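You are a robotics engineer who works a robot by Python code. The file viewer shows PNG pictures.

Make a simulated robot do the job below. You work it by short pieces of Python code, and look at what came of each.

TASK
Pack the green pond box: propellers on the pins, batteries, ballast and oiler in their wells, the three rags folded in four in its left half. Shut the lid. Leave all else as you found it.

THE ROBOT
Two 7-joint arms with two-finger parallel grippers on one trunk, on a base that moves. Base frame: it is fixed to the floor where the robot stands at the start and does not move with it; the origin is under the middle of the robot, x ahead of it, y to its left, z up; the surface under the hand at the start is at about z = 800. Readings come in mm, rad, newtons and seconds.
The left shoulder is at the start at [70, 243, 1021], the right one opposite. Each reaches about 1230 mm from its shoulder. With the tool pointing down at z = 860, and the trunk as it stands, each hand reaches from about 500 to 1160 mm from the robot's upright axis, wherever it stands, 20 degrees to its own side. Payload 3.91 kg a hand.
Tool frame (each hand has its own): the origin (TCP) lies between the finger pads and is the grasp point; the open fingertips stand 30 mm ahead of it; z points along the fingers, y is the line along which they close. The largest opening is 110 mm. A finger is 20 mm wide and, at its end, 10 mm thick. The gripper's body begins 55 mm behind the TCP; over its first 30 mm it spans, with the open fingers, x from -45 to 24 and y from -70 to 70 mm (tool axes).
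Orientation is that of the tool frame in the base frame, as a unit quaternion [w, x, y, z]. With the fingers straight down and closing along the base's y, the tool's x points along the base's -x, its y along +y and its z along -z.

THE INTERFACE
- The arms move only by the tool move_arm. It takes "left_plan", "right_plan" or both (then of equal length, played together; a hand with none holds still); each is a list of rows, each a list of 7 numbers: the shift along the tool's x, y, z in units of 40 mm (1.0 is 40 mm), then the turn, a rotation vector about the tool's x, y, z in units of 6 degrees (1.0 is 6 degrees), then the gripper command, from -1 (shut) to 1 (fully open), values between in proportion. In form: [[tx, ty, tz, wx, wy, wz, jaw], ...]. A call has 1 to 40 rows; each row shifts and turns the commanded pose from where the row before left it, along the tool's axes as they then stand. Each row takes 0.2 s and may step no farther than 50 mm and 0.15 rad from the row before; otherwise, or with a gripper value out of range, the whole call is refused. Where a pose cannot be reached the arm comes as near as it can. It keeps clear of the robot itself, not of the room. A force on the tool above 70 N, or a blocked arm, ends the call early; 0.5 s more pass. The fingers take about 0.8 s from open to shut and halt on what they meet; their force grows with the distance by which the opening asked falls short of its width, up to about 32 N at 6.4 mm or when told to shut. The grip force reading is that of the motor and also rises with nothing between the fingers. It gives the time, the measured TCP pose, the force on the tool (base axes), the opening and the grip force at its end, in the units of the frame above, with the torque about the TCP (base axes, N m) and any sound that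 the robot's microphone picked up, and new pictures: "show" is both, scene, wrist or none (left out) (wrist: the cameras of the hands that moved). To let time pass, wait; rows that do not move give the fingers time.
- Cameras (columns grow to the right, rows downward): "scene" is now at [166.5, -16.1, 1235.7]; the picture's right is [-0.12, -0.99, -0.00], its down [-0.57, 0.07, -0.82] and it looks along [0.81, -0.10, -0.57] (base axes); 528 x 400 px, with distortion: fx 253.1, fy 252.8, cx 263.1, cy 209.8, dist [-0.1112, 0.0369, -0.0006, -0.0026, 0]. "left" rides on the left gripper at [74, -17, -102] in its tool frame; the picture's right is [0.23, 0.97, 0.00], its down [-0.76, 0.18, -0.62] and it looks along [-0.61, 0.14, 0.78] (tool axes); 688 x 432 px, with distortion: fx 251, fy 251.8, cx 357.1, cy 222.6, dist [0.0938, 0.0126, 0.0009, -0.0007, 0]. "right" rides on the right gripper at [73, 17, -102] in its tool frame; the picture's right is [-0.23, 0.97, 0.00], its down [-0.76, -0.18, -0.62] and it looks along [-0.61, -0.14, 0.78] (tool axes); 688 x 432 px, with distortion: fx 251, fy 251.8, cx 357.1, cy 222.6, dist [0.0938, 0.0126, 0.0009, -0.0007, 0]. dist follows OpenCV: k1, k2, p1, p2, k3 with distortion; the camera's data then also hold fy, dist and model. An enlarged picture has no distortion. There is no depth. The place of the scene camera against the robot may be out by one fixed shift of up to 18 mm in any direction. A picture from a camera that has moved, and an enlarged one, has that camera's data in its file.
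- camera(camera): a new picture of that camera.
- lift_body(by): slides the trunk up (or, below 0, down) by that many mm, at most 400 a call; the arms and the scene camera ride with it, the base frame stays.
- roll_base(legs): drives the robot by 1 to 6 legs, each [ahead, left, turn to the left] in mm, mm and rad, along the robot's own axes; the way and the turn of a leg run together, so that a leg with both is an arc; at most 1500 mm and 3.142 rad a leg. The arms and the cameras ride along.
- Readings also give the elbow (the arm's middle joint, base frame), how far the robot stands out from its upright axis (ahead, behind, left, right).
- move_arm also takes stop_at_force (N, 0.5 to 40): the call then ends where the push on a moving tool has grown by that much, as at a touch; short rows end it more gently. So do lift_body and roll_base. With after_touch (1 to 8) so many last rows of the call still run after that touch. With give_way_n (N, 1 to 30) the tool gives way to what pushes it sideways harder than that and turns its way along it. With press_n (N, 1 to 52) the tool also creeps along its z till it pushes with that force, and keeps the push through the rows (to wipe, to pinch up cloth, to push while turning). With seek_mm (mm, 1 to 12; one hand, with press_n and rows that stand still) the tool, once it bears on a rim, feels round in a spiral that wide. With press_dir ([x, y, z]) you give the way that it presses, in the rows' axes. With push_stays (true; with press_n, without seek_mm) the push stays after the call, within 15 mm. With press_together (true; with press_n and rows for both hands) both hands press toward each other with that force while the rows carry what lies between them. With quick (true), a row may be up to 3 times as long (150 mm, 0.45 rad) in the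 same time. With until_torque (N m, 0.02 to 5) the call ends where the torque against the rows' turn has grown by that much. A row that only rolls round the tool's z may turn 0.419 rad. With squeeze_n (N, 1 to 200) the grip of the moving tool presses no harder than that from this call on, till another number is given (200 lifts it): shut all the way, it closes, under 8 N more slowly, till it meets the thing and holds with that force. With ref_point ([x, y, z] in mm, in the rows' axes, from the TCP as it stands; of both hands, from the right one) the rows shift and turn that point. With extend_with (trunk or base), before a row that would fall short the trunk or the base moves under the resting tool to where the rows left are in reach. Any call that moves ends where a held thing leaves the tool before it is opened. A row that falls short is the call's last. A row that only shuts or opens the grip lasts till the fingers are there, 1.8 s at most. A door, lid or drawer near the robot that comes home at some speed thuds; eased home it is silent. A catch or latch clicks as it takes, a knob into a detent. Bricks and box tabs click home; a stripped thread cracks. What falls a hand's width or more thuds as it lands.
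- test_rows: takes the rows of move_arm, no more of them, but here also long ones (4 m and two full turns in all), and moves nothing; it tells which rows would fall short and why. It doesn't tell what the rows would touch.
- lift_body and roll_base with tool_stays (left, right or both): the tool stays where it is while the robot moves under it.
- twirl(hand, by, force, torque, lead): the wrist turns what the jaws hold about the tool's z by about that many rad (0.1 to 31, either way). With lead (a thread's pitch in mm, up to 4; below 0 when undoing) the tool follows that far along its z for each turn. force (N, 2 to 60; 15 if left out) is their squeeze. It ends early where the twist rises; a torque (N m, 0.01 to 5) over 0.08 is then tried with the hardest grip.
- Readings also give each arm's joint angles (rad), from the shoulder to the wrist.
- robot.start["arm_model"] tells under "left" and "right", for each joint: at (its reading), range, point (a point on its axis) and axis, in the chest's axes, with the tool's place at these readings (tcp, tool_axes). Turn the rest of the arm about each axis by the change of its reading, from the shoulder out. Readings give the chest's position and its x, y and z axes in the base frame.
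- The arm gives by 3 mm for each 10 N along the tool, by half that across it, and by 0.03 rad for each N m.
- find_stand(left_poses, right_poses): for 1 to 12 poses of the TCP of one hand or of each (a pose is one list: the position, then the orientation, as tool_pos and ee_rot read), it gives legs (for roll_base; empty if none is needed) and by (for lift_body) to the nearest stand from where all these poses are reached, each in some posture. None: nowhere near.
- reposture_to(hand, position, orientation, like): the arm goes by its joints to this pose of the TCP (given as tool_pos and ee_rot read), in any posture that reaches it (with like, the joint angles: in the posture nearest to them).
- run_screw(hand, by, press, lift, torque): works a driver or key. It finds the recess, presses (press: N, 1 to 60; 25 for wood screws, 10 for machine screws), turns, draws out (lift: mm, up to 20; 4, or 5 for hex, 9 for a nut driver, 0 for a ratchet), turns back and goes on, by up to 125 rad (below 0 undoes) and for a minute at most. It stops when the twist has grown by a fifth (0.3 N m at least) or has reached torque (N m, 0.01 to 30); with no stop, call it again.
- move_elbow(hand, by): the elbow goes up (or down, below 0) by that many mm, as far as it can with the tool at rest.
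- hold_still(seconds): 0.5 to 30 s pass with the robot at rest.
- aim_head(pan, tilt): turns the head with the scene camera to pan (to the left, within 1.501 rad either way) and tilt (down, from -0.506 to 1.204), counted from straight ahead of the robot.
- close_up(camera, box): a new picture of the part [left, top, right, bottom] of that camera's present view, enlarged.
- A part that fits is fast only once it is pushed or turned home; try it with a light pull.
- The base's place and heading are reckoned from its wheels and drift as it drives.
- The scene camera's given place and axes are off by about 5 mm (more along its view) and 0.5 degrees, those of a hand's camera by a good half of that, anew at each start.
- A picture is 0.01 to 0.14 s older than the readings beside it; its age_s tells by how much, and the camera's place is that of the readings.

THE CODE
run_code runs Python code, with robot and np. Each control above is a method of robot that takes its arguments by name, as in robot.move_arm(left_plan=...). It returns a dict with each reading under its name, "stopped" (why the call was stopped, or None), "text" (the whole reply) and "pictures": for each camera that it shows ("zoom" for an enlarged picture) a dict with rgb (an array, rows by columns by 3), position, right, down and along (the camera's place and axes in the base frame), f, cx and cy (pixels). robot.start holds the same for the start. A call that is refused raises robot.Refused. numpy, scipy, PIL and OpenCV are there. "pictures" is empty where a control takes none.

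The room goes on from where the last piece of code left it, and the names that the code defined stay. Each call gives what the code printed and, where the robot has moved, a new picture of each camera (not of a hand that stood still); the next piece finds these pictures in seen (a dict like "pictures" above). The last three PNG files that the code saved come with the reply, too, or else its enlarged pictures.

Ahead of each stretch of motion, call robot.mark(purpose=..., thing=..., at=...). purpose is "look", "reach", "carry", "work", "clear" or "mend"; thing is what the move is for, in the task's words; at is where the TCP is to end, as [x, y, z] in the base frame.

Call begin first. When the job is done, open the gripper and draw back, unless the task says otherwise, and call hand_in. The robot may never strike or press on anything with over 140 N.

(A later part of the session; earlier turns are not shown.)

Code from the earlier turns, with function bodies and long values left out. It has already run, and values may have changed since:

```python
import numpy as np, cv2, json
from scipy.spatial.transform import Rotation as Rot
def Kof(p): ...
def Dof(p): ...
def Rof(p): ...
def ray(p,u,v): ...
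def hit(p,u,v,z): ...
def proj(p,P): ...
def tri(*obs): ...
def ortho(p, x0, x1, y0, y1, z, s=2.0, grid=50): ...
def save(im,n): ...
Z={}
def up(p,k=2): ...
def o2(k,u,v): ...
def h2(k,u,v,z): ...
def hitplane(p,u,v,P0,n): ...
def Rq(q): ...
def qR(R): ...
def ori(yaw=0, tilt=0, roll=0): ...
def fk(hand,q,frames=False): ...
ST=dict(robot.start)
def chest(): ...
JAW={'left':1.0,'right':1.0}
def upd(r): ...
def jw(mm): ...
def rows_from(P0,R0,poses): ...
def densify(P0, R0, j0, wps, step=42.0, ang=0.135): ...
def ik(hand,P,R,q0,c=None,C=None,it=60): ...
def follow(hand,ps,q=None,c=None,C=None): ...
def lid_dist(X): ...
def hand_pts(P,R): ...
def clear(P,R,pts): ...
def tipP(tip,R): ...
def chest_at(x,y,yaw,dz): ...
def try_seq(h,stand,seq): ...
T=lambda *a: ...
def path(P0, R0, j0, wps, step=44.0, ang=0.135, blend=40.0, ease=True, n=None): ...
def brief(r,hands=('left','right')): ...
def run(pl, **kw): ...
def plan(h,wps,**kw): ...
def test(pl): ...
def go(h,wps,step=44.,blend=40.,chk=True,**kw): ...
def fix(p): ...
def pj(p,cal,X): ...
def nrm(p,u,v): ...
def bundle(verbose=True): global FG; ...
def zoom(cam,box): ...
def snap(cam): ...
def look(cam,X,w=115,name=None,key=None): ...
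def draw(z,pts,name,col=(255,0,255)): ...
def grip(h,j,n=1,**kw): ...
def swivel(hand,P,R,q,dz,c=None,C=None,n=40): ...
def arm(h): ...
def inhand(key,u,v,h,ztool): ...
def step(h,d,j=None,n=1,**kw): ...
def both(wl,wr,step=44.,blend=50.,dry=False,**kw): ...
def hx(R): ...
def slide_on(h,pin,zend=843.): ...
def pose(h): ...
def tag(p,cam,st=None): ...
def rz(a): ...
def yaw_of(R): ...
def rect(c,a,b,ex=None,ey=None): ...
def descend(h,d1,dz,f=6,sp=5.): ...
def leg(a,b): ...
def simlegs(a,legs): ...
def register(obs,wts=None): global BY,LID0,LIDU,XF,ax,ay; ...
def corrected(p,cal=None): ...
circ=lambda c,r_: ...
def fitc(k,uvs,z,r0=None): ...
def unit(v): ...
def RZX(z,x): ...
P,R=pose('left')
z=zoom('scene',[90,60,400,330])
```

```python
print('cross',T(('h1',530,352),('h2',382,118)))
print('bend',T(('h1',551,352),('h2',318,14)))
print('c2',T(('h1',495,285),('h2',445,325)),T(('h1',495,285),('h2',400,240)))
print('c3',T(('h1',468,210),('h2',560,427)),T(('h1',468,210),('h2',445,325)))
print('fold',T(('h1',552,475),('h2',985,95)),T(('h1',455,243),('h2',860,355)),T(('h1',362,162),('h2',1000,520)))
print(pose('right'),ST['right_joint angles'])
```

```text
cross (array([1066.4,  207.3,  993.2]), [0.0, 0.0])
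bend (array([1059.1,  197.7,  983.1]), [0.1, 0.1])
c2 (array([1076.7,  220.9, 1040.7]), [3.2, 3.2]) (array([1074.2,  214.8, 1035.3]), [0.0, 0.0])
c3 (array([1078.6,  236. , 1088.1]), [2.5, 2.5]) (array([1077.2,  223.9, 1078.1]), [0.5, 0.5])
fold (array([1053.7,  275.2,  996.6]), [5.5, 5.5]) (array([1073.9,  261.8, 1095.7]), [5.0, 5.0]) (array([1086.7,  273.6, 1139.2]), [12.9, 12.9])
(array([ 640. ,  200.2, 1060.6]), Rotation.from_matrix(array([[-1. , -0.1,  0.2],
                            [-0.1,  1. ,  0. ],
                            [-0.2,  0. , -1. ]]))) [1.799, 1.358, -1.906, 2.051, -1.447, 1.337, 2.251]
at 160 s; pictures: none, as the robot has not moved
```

```python
def azel(az,el): return np.array([np.cos(np.radians(az))*np.cos(np.radians(el)),np.sin(np.radians(az))*np.cos(np.radians(el)),np.sin(np.radians(el))])
Rr=RZX(azel(55,-14),[0,0,1]);tip=np.array([1071,219,988.]);Pr=tipP(tip,Rr)
wps=[([780,170,1075],ori(90,-10),jw(45)),([900,110,1050],RZX(azel(30,-50),azel(120,20)+[0,0,.3]),jw(45)),(Pr-Rr.apply([0,0,65]),Rr,jw(45))]
wps=[([760,170,1080],ori(100,0),jw(45)),([900,100,1060],ori(200,35),jw(45)),(Pr-Rr.apply([0,0,65]),Rr,jw(45))]
ps=plan('right',wps);test({'right':ps});o=follow('right',ps)
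for (Pn,Rn,j),(q,e,pts) in list(zip(ps,o))[::3]: print(Pn,q.round(2).tolist(),pts[3],pts[5],clear(Pn,Rn,pts))
print(Rr.as_matrix().round(2).tolist(),ori(235,76).as_matrix().round(2).tolist())
```

```text
34 rows: every row is in reach
[ 644.8  199.  1061.4] [1.79, 1.33, -1.91, 2.03, -1.44, 1.34, 2.18] [ 296.4  576.5 1317.2] [ 613.   194.8 1248.7] (236, 270, 292)
[ 673.5  191.8 1066. ] [1.79, 1.27, -1.9, 2.03, -1.45, 1.37, 1.85] [ 310.6  545.1 1324.4] [ 649.5  183.5 1254.3] (221, 260, 282)
[ 702.2  184.6 1070.6] [1.79, 1.21, -1.9, 2.03, -1.47, 1.39, 1.51] [ 326.4  515.3 1331.5] [ 687.1  175.7 1259.9] (193, 251, 276)
[ 730.8  177.2 1075.1] [1.79, 1.14, -1.89, 2.03, -1.5, 1.41, 1.18] [ 343.4  487.9 1338.2] [ 724.1  171.2 1264.9] (183, 245, 272)
[ 758.9  168.1 1077.2] [1.79, 1.09, -1.89, 2.03, -1.54, 1.41, 0.84] [ 361.2  462.4 1343.7] [ 758.7  168.1 1267.2] (180, 238, 269)
[ 790.5  154.7 1075.6] [1.75, 1.08, -1.85, 2.02, -1.51, 1.28, 0.46] [ 364.1  457.2 1335. ] [ 763.6  164.3 1263.4] (170, 228, 263)
[ 821.6  139.2 1071.2] [1.69, 1.06, -1.8, 1.98, -1.43, 1.16, 0.04] [ 371.   446.7 1322.2] [ 766.4  147.7 1252.8] (167, 210, 243)
[ 852.6  123.7 1066.8] [1.63, 1.02, -1.75, 1.91, -1.3, 1.1, -0.42] [ 384.3  429.3 1305.4] [ 772.6  120.3 1239.1] (149, 185, 213)
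[ 883.6  110.4 1061.6] [1.55, 0.96, -1.68, 1.83, -1.15, 1.12, -0.89] [ 405.4  405.7 1283.4] [ 786.2   86.5 1223.1] (125, 158, 175)
[ 924.3  109.6 1049.7] [1.45, 0.88, -1.6, 1.71, -0.93, 1.21, -1.29] [ 438.6  376.  1247. ] [ 810.4   46.1 1187.9] (97, 121, 121)
[ 975.5  127.8 1028.7] [1.32, 0.76, -1.53, 1.57, -0.67, 1.39, -1.56] [ 489.2  345.5 1190.8] [ 855.6   11.9 1119.9] (128, 69, 69)
[1018.1  143.5 1011. ] [1.22, 0.63, -1.49, 1.45, -0.51, 1.58, -1.73] [ 546.4  323.4 1141.9] [ 912.3   -7.4 1056.9] (170, 63, 63)
[[0.14, 0.82, 0.56], [0.2, -0.57, 0.79], [0.97, -0.0, -0.24]] [[0.14, 0.82, 0.56], [0.2, -0.57, 0.79], [0.97, 0.0, -0.24]]
at 160 s; pictures: scene
```

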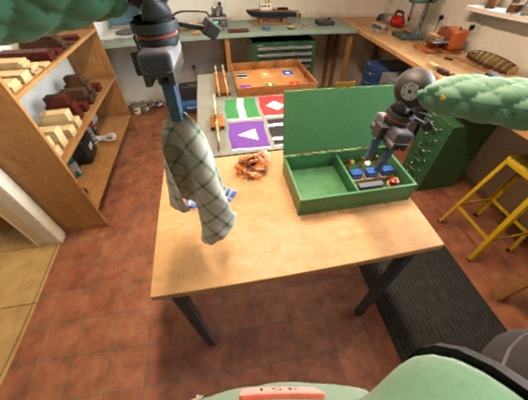

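```python
robot.mark(purpose='reach',thing='rag',at=Pr.tolist())
r=run({'right':ps})
Z['h3']=look('right',[1066,207,995],260);draw(Z['h3'],[[1066.4,207.3,993.2],tip],'a.png')
Z['h2']=zoom('left',[280,0,420,90]);save(up(Z['h2']),'b.png')
```

```text
t=168.3 stop=None
 right P=[1018.2, 142.3, 1010.5] open=44.5 grip=0.0 F=[0.1, 1.5, 2.2] q=[1.218, 0.646, -1.463, 1.484, -0.525, 1.571, -1.714] elbow=[540.0, 329.0, 1141.0] right joints allow a turn about the tool's z of: [5.236, -1.571]
at 168 s; pictures: scene, right, a.png, b.png
```

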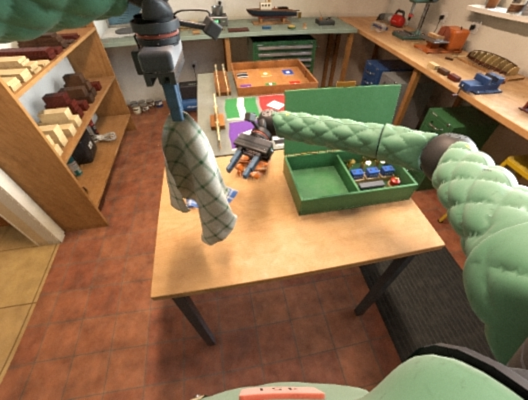

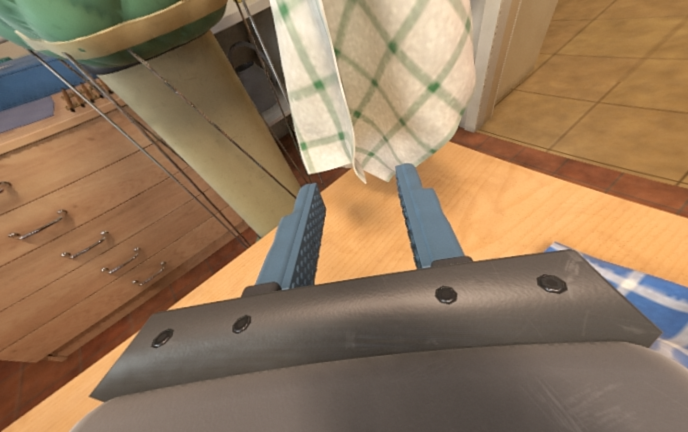

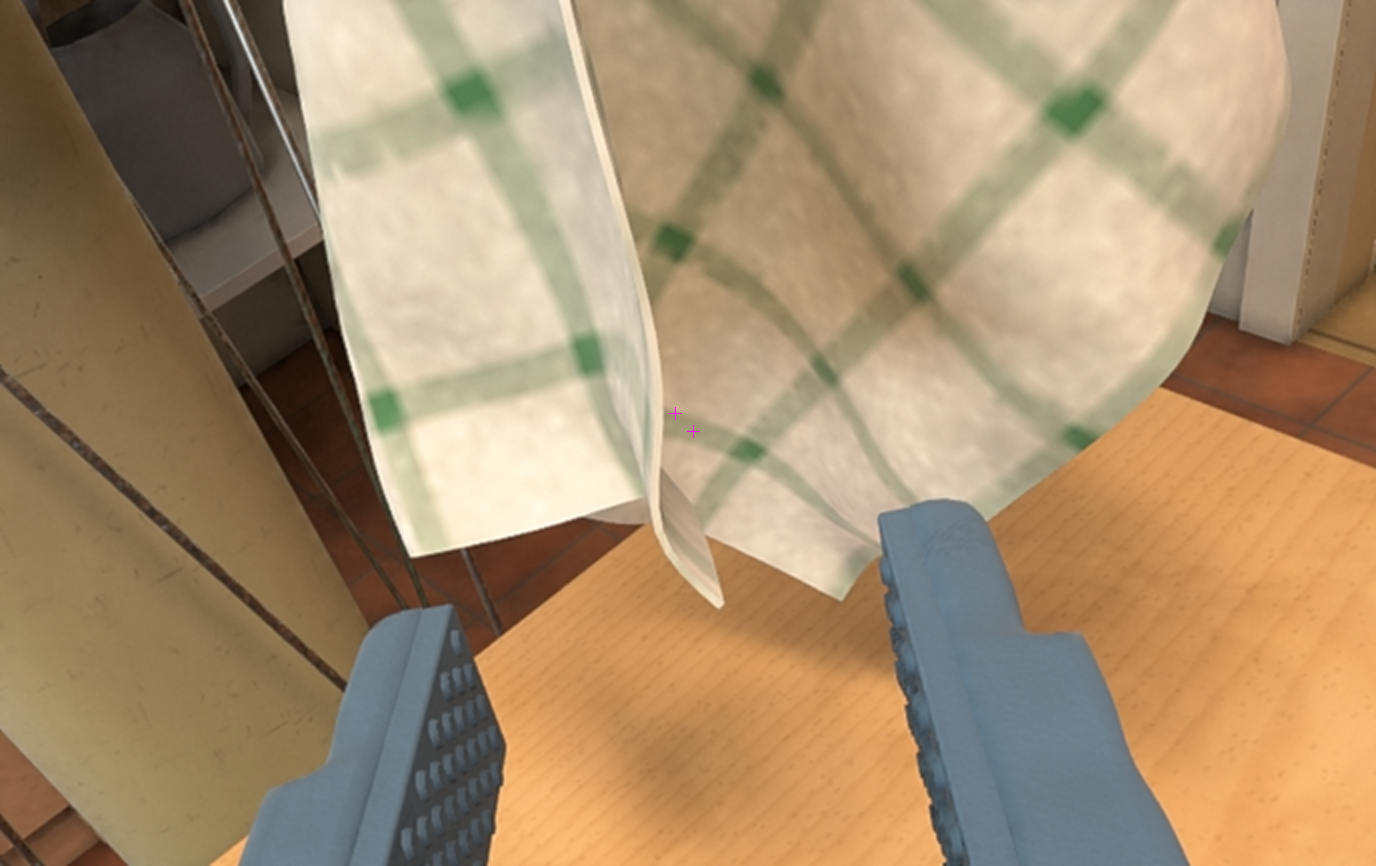

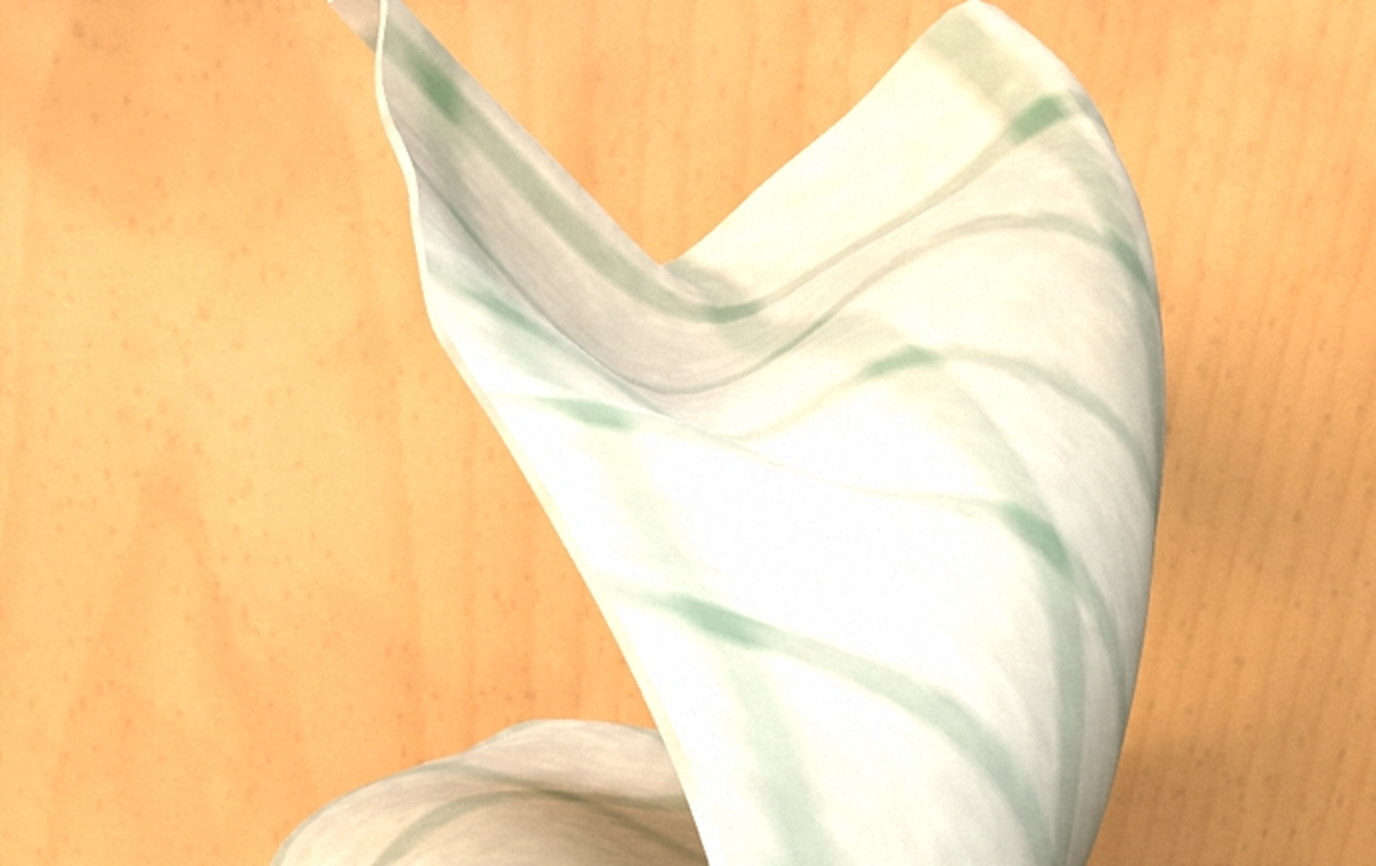

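```python
c,e=T(('h3',722,607),('h2',328,0));print(c,e,T(('h3',660,545),('h2',385,-15)))
P,R=pose('right');print(R.inv().apply(c-P),R.inv().apply(tip-P))
tip=c+Rr.apply([12,-3,26]);print(tip);Pr=tipP(tip,Rr)
r=go('right',[(Pr,Rr)],step=24)
z=look('right',tip,220);save(up(z),'b.png')
r=grip('right',-1,2,squeeze_n=200)
z=look('right',tip,220);save(up(z),'a.png')
```

```text
[1058.4  197.5  971.5] [0.2, 0.2] (array([1055.4,  205. ,  981.5]), [0.1, 0.1])
[-21.4   1.1  75.4] [ 0.6 -0.9 95.5]
[1072.1  222.3  976.8]
5 rows: every row is in reach
t=169.6 stop=None
 right P=[1055.5, 198.5, 983.9] open=44.5 grip=0.1 F=[0.3, 1.4, 2.1] q=[1.176, 0.642, -1.487, 1.595, -0.56, 1.45, -1.698] elbow=[541.0, 336.0, 1123.0] right joints allow a turn about the tool's z of: [5.411, -1.571]
t=171.0 stop=None
 right P=[1055.3, 198.4, 984.0] open=2.0 grip=31.7 F=[0.3, 1.4, 2.0] q=[1.176, 0.642, -1.487, 1.595, -0.559, 1.452, -1.693] elbow=[541.0, 336.0, 1123.0] right joints allow a turn about the tool's z of: [5.411, -1.571]
at 171 s; pictures: scene, right, b.png, a.png
```

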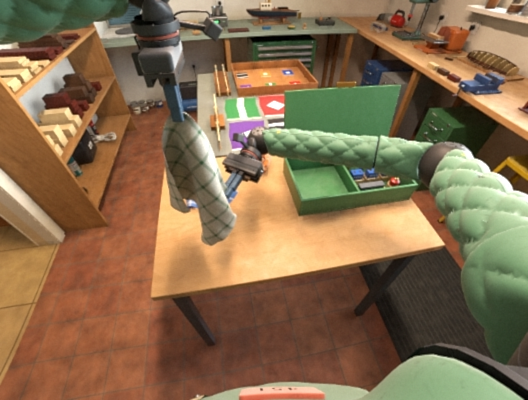

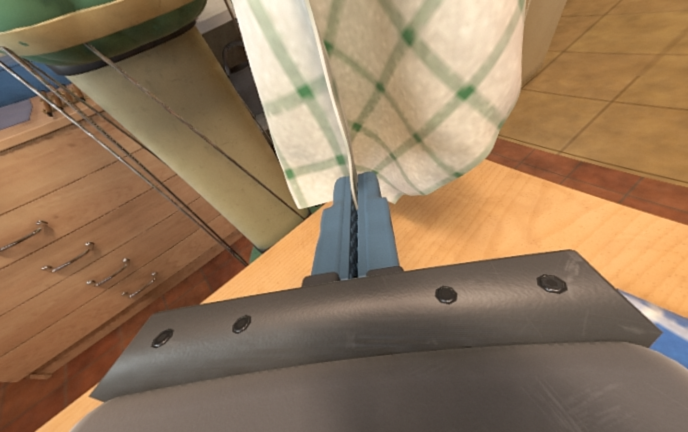

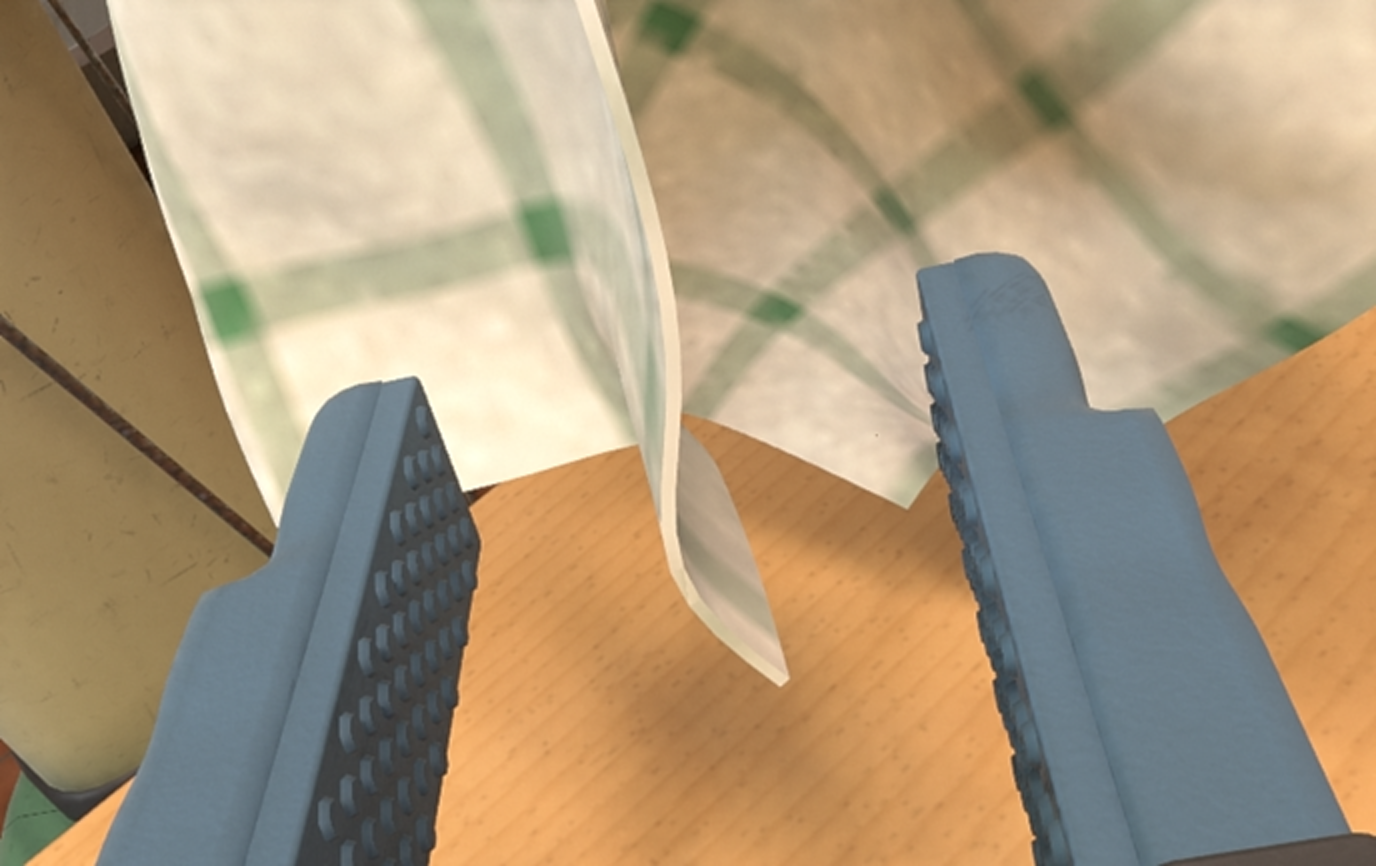

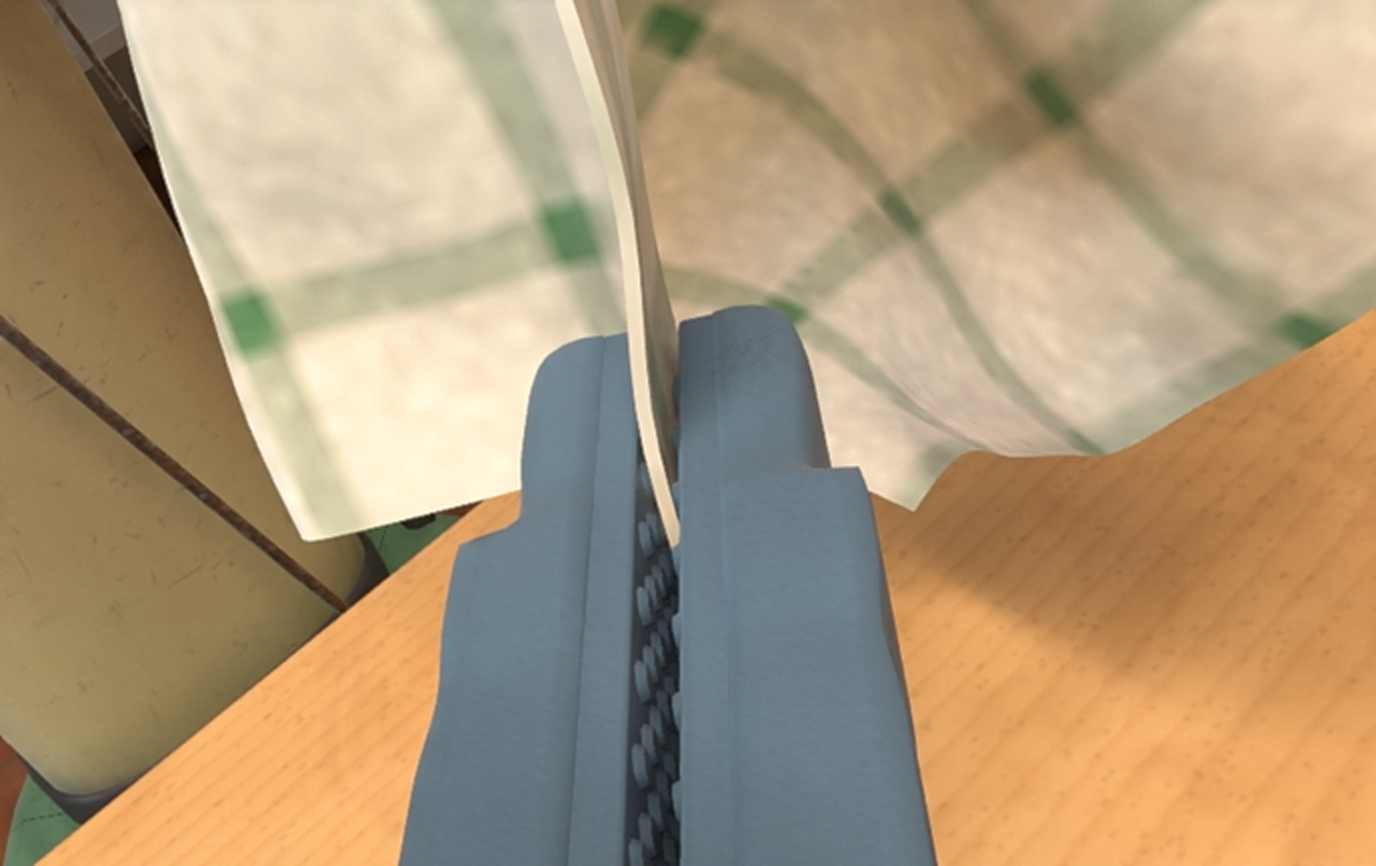

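```python
z=zoom('left',[330,60,480,190]);Z['tc']=z;save(up(z),'a.png')
z=zoom('scene',[130,240,250,330]);Z['tc2']=z;save(up(z),'b.png')
def tipof(h): P,R=pose(h);return P+R.apply([0,0,30])
print(tipof('left'),tipof('right'),np.linalg.norm(tipof('left')-tipof('right')))
```

```text
[1128.6  261.4 1236.3] [1072.1  222.5  976.8] 268.463897126908
at 171 s; pictures: a.png, b.png
```

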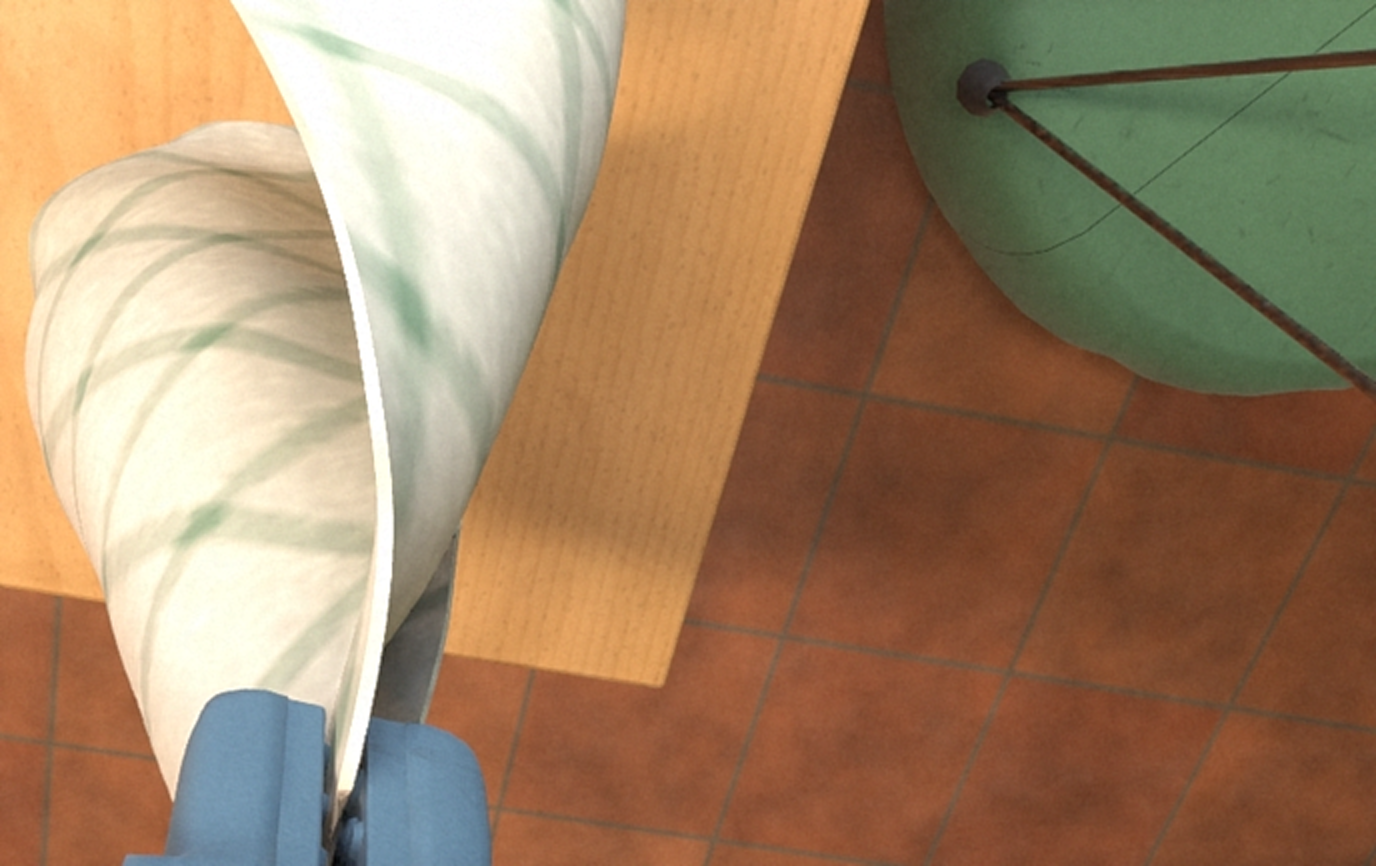

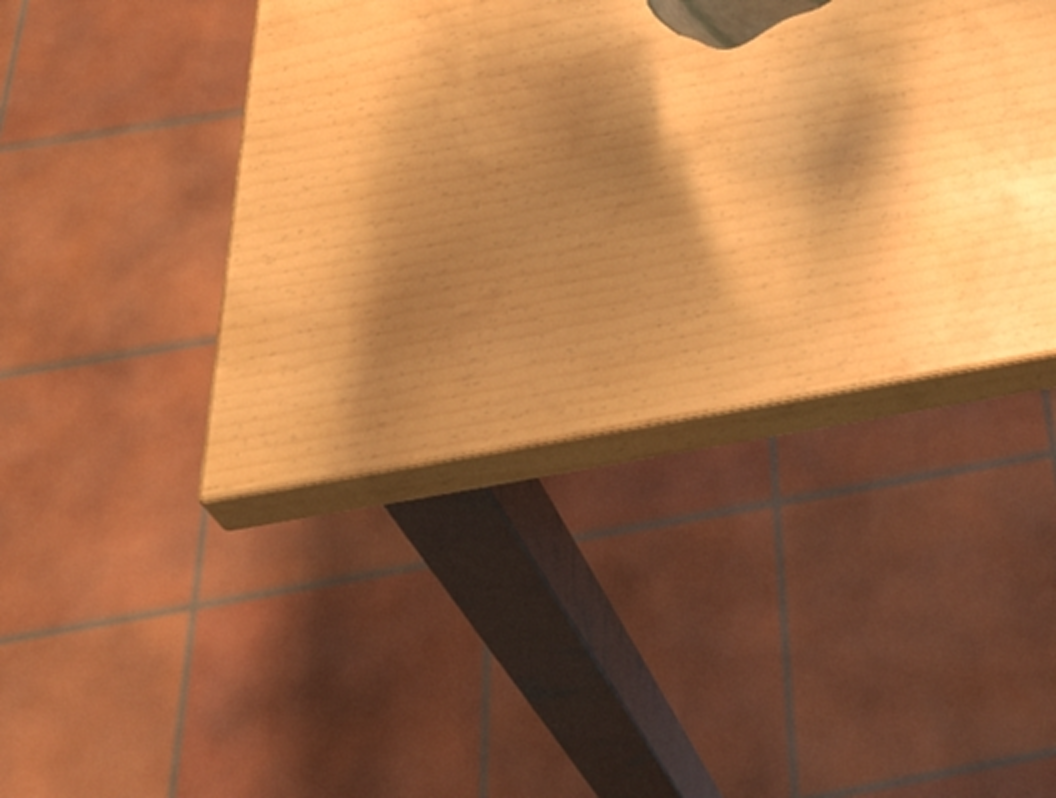

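```python
print([h2('tc',*uv,801) for uv in((663,687),(868,0),(0,584))],[h2('tc2',*uv,801) for uv in((200,501),(1055,354),(258,0))])
T0=np.array([1302.,417.,801.]);TY=3.7;ex=rz(TY).apply([1,0,0]);ey=rz(TY).apply([0,1,0]);ez=np.array([0,0,1.])
def TW(a,b,c): return T0+a*ex+b*ey+c*ez
def TF(X): d=np.array(X,float)-T0;return np.array([d@ex,d@ey,d[2]])
def ease(n):
    w=np.ones(n)
    if n>4: w[0]=w[-1]=.35;w[1]=w[-2]=.75
    return np.cumsum(w)/w.sum()
def spread(TL,RL,TR,RR,n,lift=0.):
    # both tips move so that their distance goes linearly from the present one to the final one
    l0,r0=tipof('left'),tipof('right');RL0,RR0=pose('left')[1],pose('right')[1]
    d0,d1=l0-r0,TL-TR;axis=np.cross(unit(d0),unit(d1));an=np.arctan2(np.linalg.norm(axis),unit(d0)@unit(d1));axis=unit(axis) if an>1e-6 else ez
    L,Rr_=[],[]
    for s in ease(n):
        m=(l0+r0)/2*(1-s)+(TL+TR)/2*s+ez*lift*np.sin(np.pi*s);d=Rot.from_rotvec(axis*an*s).apply(unit(d0))*(np.linalg.norm(d0)*(1-s)+np.linalg.norm(d1)*s)
        a=RL0*Rot.from_rotvec((RL0.inv()*RL).as_rotvec()*s);b=RR0*Rot.from_rotvec((RR0.inv()*RR).as_rotvec()*s)
        L.append((tipP(m+d/2,a),a,JAW['left']));Rr_.append((tipP(m-d/2,b),b,JAW['right']))
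    return {'left':L,'right':Rr_}
RL=ori(TY,40);RR=ori(TY+180,0)
pl=spread(TW(12,15,335),RL,TW(12-266,15,328),RR,18)
test(pl)
for h in pl:
    o=follow(h,pl[h]);print(h,o[-1][0].round(2).tolist(),o[-1][2][3],o[-1][2][5])
```

```text
[array([1301.7,  417.5,  801. ]), array([1090.9,  403.4,  801. ]), array([1316.6,  185. ,  801. ])] [array([1303. ,  417.7,  801. ]), array([1021.6,  399.5,  801. ]), array([1316.7,  218.6,  801. ])]
18 rows: every row is in reach
left [1.35, 1.48, -1.31, 2.48, -1.13, 1.04, -0.7] [1826.4  775.9 1284.2] [1454.2  441.8 1304.6]
right [1.97, 0.58, -1.82, 2.42, -1.36, 1.31, 0.21] [ 571.9  317.4 1470.4] [1047.5  415.6 1349. ]
at 171 s; pictures: scene
```

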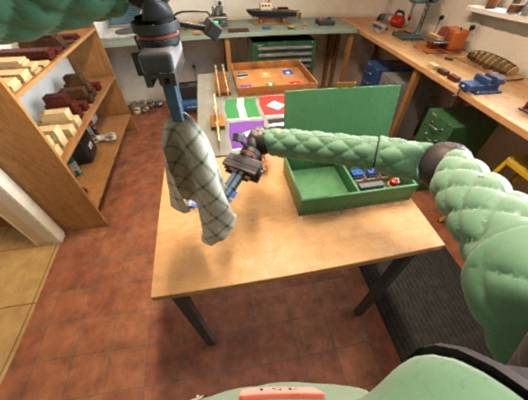

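```python
T0=np.array([1302.,417.6,801.])
robot.mark(purpose='work',thing='rag',at=pl['left'][-1][0].tolist())
r=run(pl)
Z['h4']=zoom('scene',[30,120,330,345]);save(up(Z['h4']),'a.png')
```

```text
t=175.8 stop=None
 left P=[1332.8, 434.3, 1158.5] open=2.0 grip=32.4 F=[0.1, 0.2, -0.4] q=[1.365, 1.491, -1.319, 2.489, -1.119, 1.04, -0.709] elbow=[1824.0, 784.0, 1287.0]
 right P=[1047.3, 415.8, 1157.9] open=2.0 grip=31.5 F=[0.1, -0.1, 0.1] q=[1.979, 0.585, -1.819, 2.431, -1.367, 1.307, 0.223] elbow=[568.0, 324.0, 1473.0] left joints allow a turn about the tool's z of: [2.269, -3.665] right joints allow a turn about the tool's z of: [3.491, -3.142]
at 176 s; pictures: scene, right, left, a.png
```

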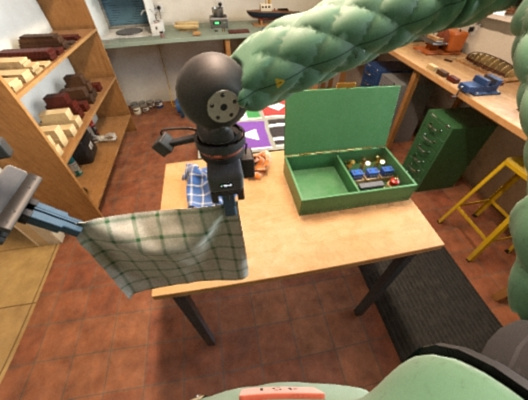

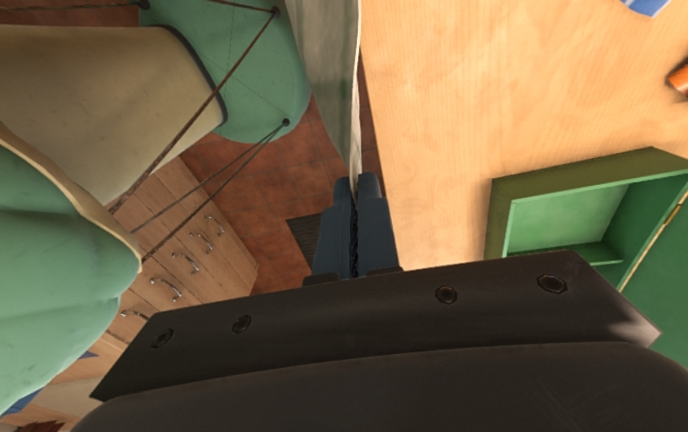

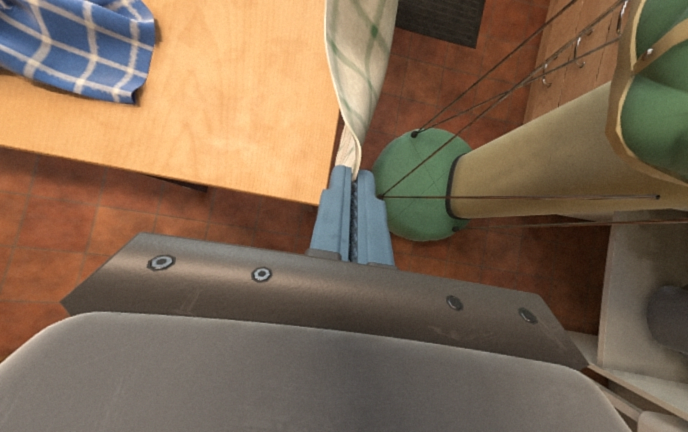

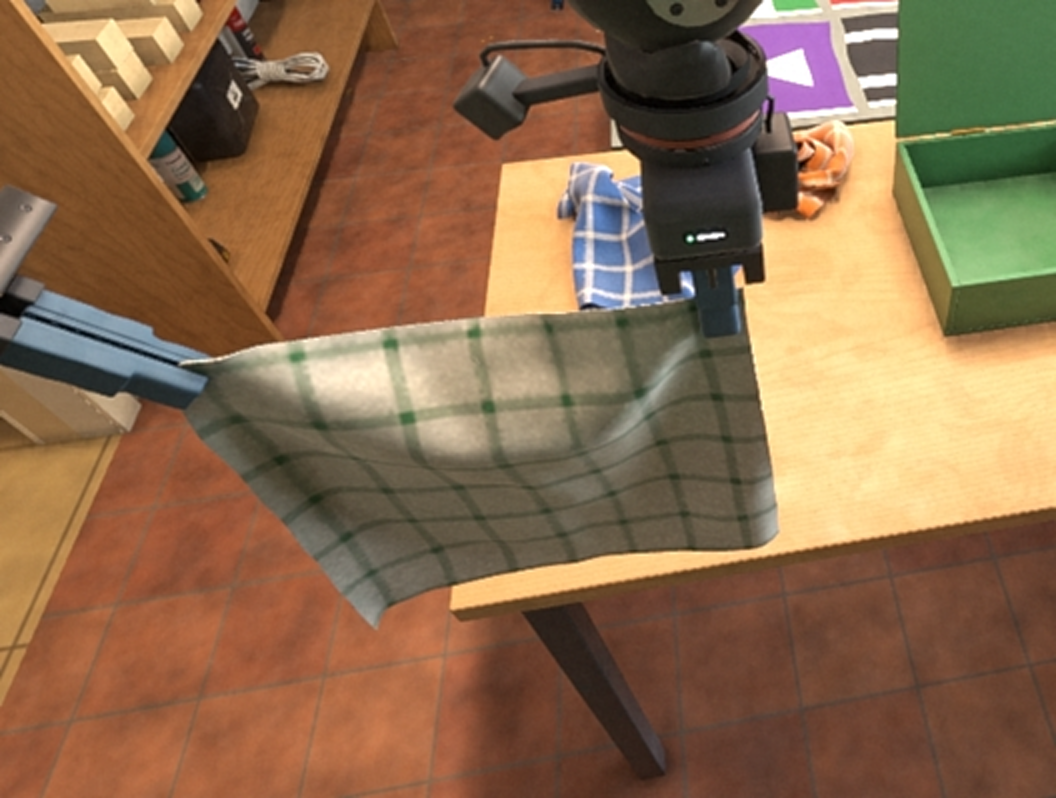

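```python
Z['h4']=zoom('scene',[55,170,275,320]);save(up(Z['h4']),'a.png')
print(TF(tipof('left')),TF(tipof('right')))
Z['h5']=zoom('left',[250,0,480,200]);save(up(Z['h5']),'b.png')
```

```text
[ 12.   13.4 334.6] [-254.1   14.8  326.9]
at 178 s; pictures: a.png, b.png
```

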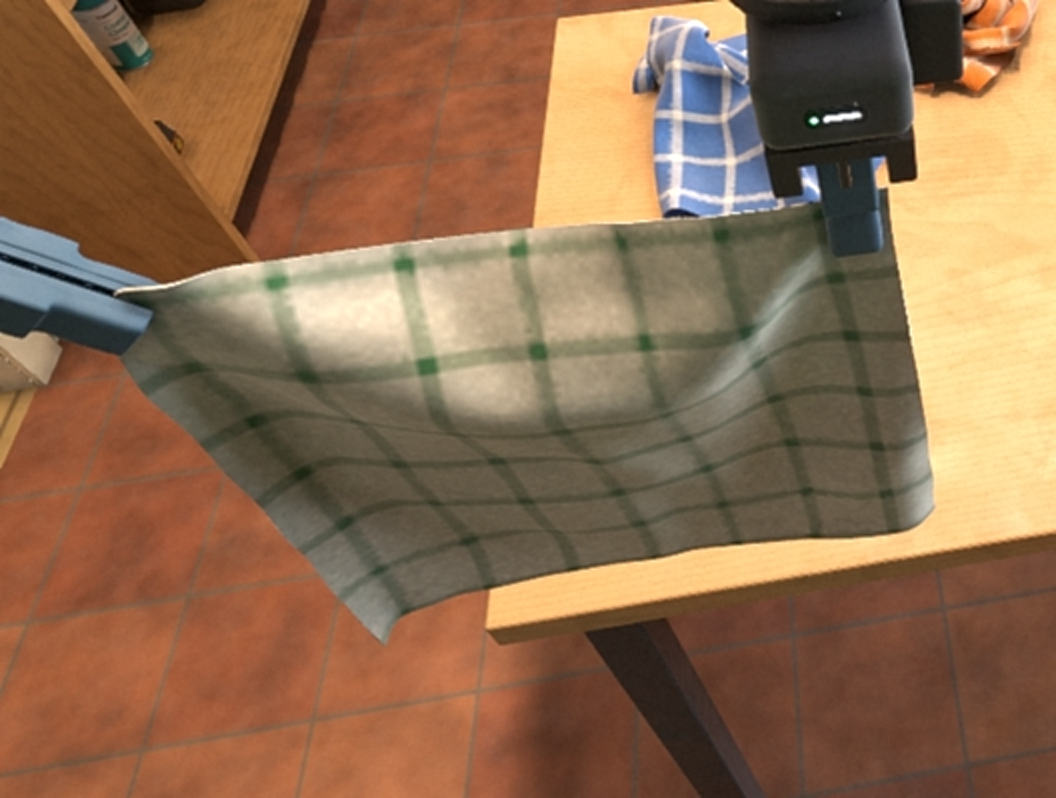

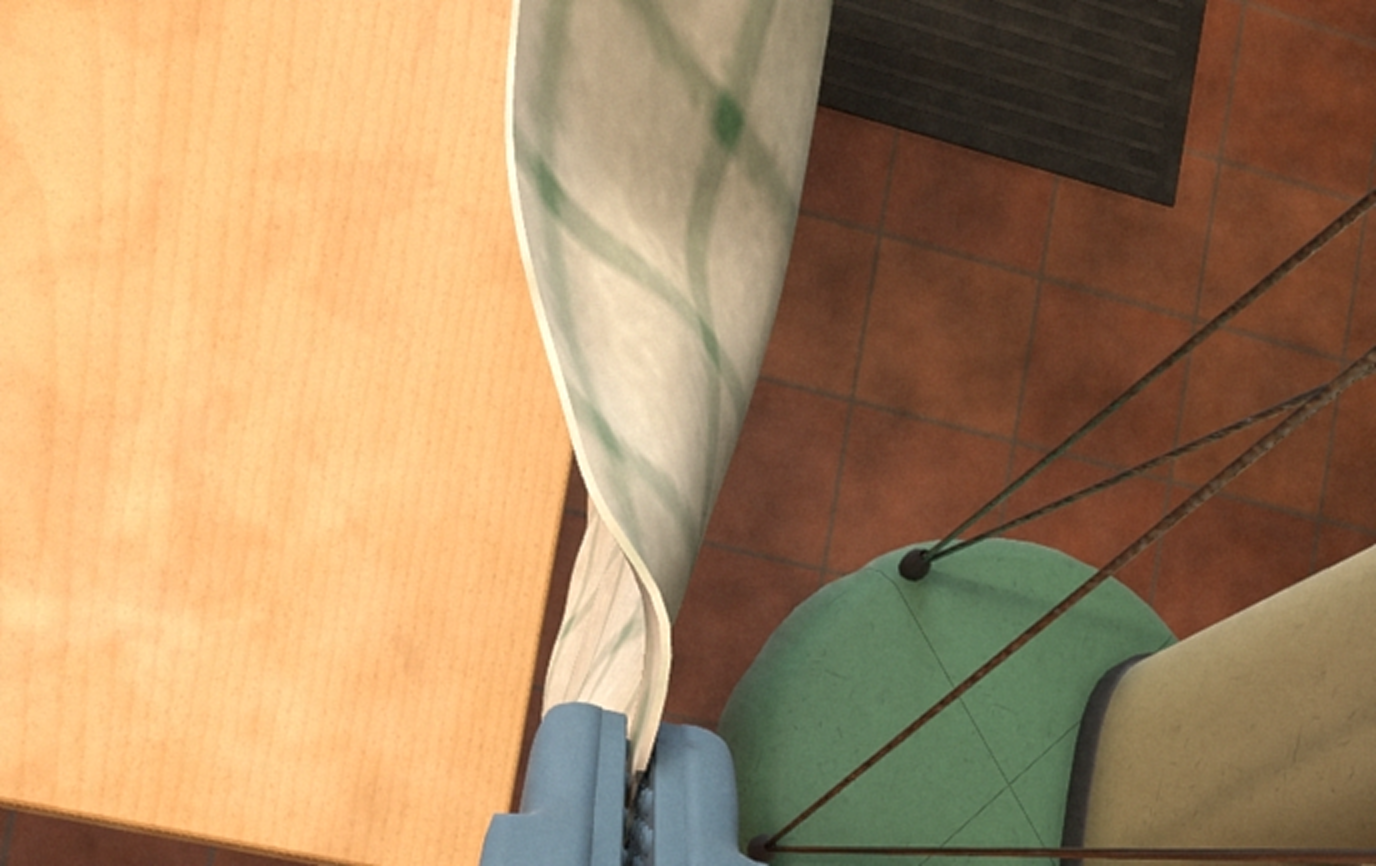

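```python
for n,uv in dict(TL=(117,292),TR=(886,190),BL=(386,644),BR=(933,508),Bmid=(660,556),l1=(197,370),l2=(255,420),l3=(305,471),l4=(345,522),l5=(383,570),r1=(836,277),r2=(851,336),r3=(866,391),r4=(877,445),r5=(886,495),rb=(893,532),t2=(276,283),t3=(404,263),t4=(518,249),t5=(621,236),t6=(722,235)).items():
    print(n,TF(hitplane(*o2('h4',*uv),TW(0,14,0),ey)))
```

```text
TL [ 12.5  14.  351.8]
TR [-268.4   14.   351.9]
BL [44.2 14.  32.1]
BR [-274.3   14.    86.1]
Bmid [-121.1   14.    82.9]
l1 [ 10.7  14.  301.1]
l2 [  7.   14.  262.6]
l3 [  6.1  14.  218.9]
l4 [  9.1  14.  170.2]
l5 [ 12.3  14.  117.6]
r1 [-243.3   14.   303.1]
r2 [-245.3   14.   260.1]
r3 [-247.9   14.   214.4]
r4 [-248.9   14.   163.6]
r5 [-249.3   14.   109.9]
rb [-249.9   14.    65.2]
t2 [-39.2  14.  345.3]
t3 [-85.5  14.  346.9]
t4 [-126.9   14.   346.3]
t5 [-165.2   14.   345.9]
t6 [-202.4   14.   338.7]
at 178 s; pictures: none, as the robot has not moved
```

```python
def duo(way,xl,xr,dzr=0.,step=30.,blend=30.,rolls=None,RL0=None,RR0=None):
    # way: list of (y,h) in the table frame for both tips; rolls: lean about the table's x axis (deg)
    RL0=RL if RL0 is None else RL0;RR0=RR if RR0 is None else RR0
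    rolls=[0]*len(way) if rolls is None else rolls;out={}
    W={h:[(TW(x,y,z+dz),Rot.from_rotvec(ex*np.radians(a))*R0,JAW[h]) for (y,z),a in zip(way,rolls)] for h,x,dz,R0 in(('left',xl,0,RL0),('right',xr,dzr,RR0))}
    n=max(len(path(tipof(h),pose(h)[1],JAW[h],W[h],step=step,blend=blend)) for h in W)
    for h in W: out[h]=[(tipP(P,R),R,j) for P,R,j in path(tipof(h),pose(h)[1],JAW[h],W[h],step=step,blend=blend,n=n)]
    return out
XL,XR=16,-257
pl=duo([(26,290),(22,220),(-60,175),(-180,110)],XL,XR,-7,step=26)
assert test(pl)
robot.mark(purpose='work',thing='rag',at=pl['left'][-1][0].tolist())
r=run(pl)
def topview(name='a.png',box=(100,190,290,332),x=(980,1400),y=(100,500),z=803,key='tv'):
    p=zoom('scene',box);Z[key]=p;save(up(p),name);return p
p=topview()
```

```text
15 rows: every row is in reach
t=181.5 stop=None
 left P=[1350.8, 241.2, 933.9] open=2.0 grip=32.2 F=[0.5, 0.3, -0.3] q=[1.166, 1.168, -1.503, 2.0, -1.274, 0.888, -0.991] elbow=[1783.0, 632.0, 1200.0]
 right P=[1057.1, 221.2, 933.8] open=2.0 grip=32.1 F=[0.1, -0.1, 0.2] q=[1.698, 0.518, -2.053, 1.998, -1.655, 1.141, -0.082] elbow=[601.0, 278.0, 1339.0] left joints allow a turn about the tool's z of: [1.92, -4.014] right joints allow a turn about the tool's z of: [3.142, -2.793]
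at 182 s; pictures: scene, right, left, a.png
```

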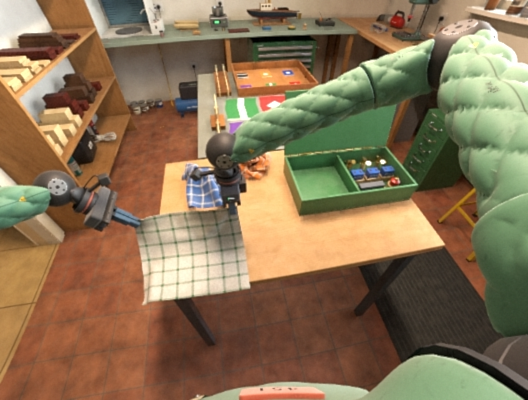

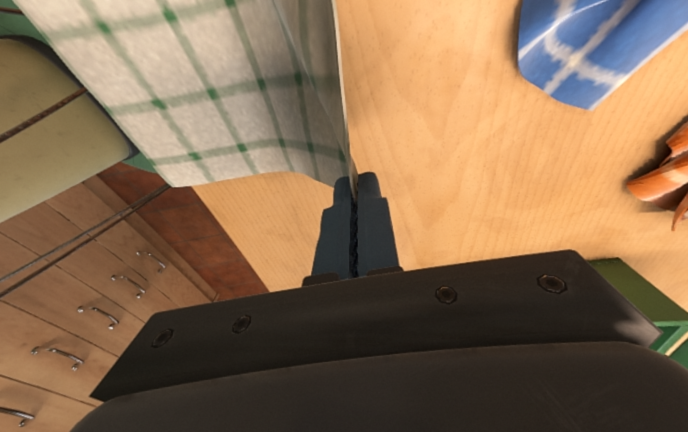

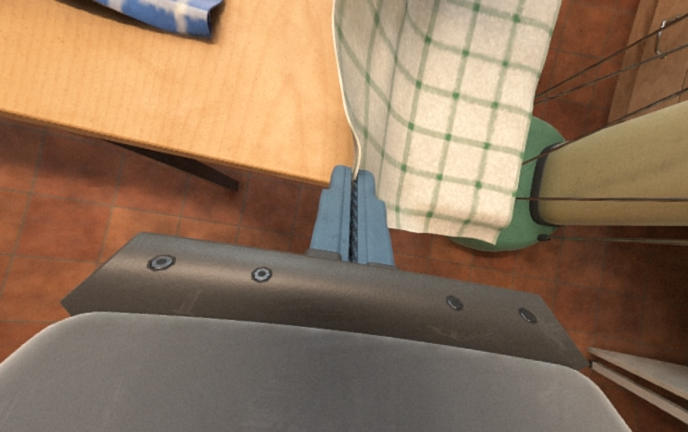

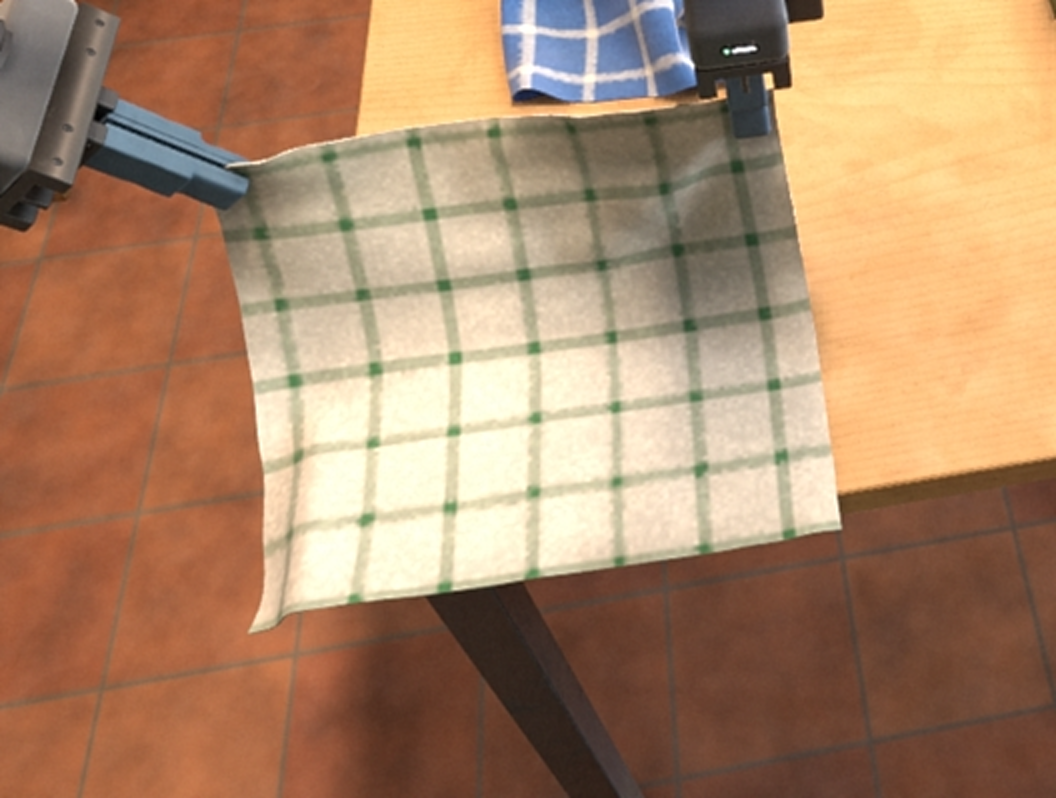

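```python
def tp(k,u,v,h=2.): return TF(h2(k,u,v,801+h))
for nm,row in (('hem',[(249,632),(357,601),(446,591),(532,577),(619,565),(704,551),(789,538),(842,529)]),('r6',[(266,551),(366,520),(451,507),(534,492),(616,481),(700,468),(782,457),(829,451)]),
 ('r5',[(264,468),(374,442),(454,430),(536,417),(615,407),(695,396),(774,384),(821,378)]),('r4',[(254,387),(295,380),(375,368),(455,358),(534,347),(611,337),(689,325),(765,313),(811,307)])):
    print(nm,[tp('tv',*uv)[:2].round().tolist() for uv in row])
print(TF(tipof('left')),TF(tipof('right')))
Z['h6']=zoom('left',[340,100,560,270]);save(up(Z['h6']),'a.png')
```

```text
hem [[25.0, 21.0], [-27.0, 14.0], [-71.0, 17.0], [-115.0, 18.0], [-159.0, 19.0], [-203.0, 20.0], [-248.0, 21.0], [-276.0, 21.0]]
r6 [[22.0, -21.0], [-28.0, -30.0], [-72.0, -29.0], [-116.0, -30.0], [-159.0, -28.0], [-205.0, -28.0], [-249.0, -26.0], [-275.0, -25.0]]
r5 [[29.0, -70.0], [-28.0, -75.0], [-72.0, -75.0], [-116.0, -75.0], [-160.0, -73.0], [-205.0, -72.0], [-250.0, -72.0], [-277.0, -71.0]]
r4 [[42.0, -123.0], [19.0, -123.0], [-25.0, -123.0], [-70.0, -122.0], [-115.0, -121.0], [-160.0, -120.0], [-205.0, -120.0], [-250.0, -120.0], [-277.0, -119.0]]
[  17.7 -180.7  109.9] [-256.9 -179.9  102.8]
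at 182 s; pictures: a.png
```

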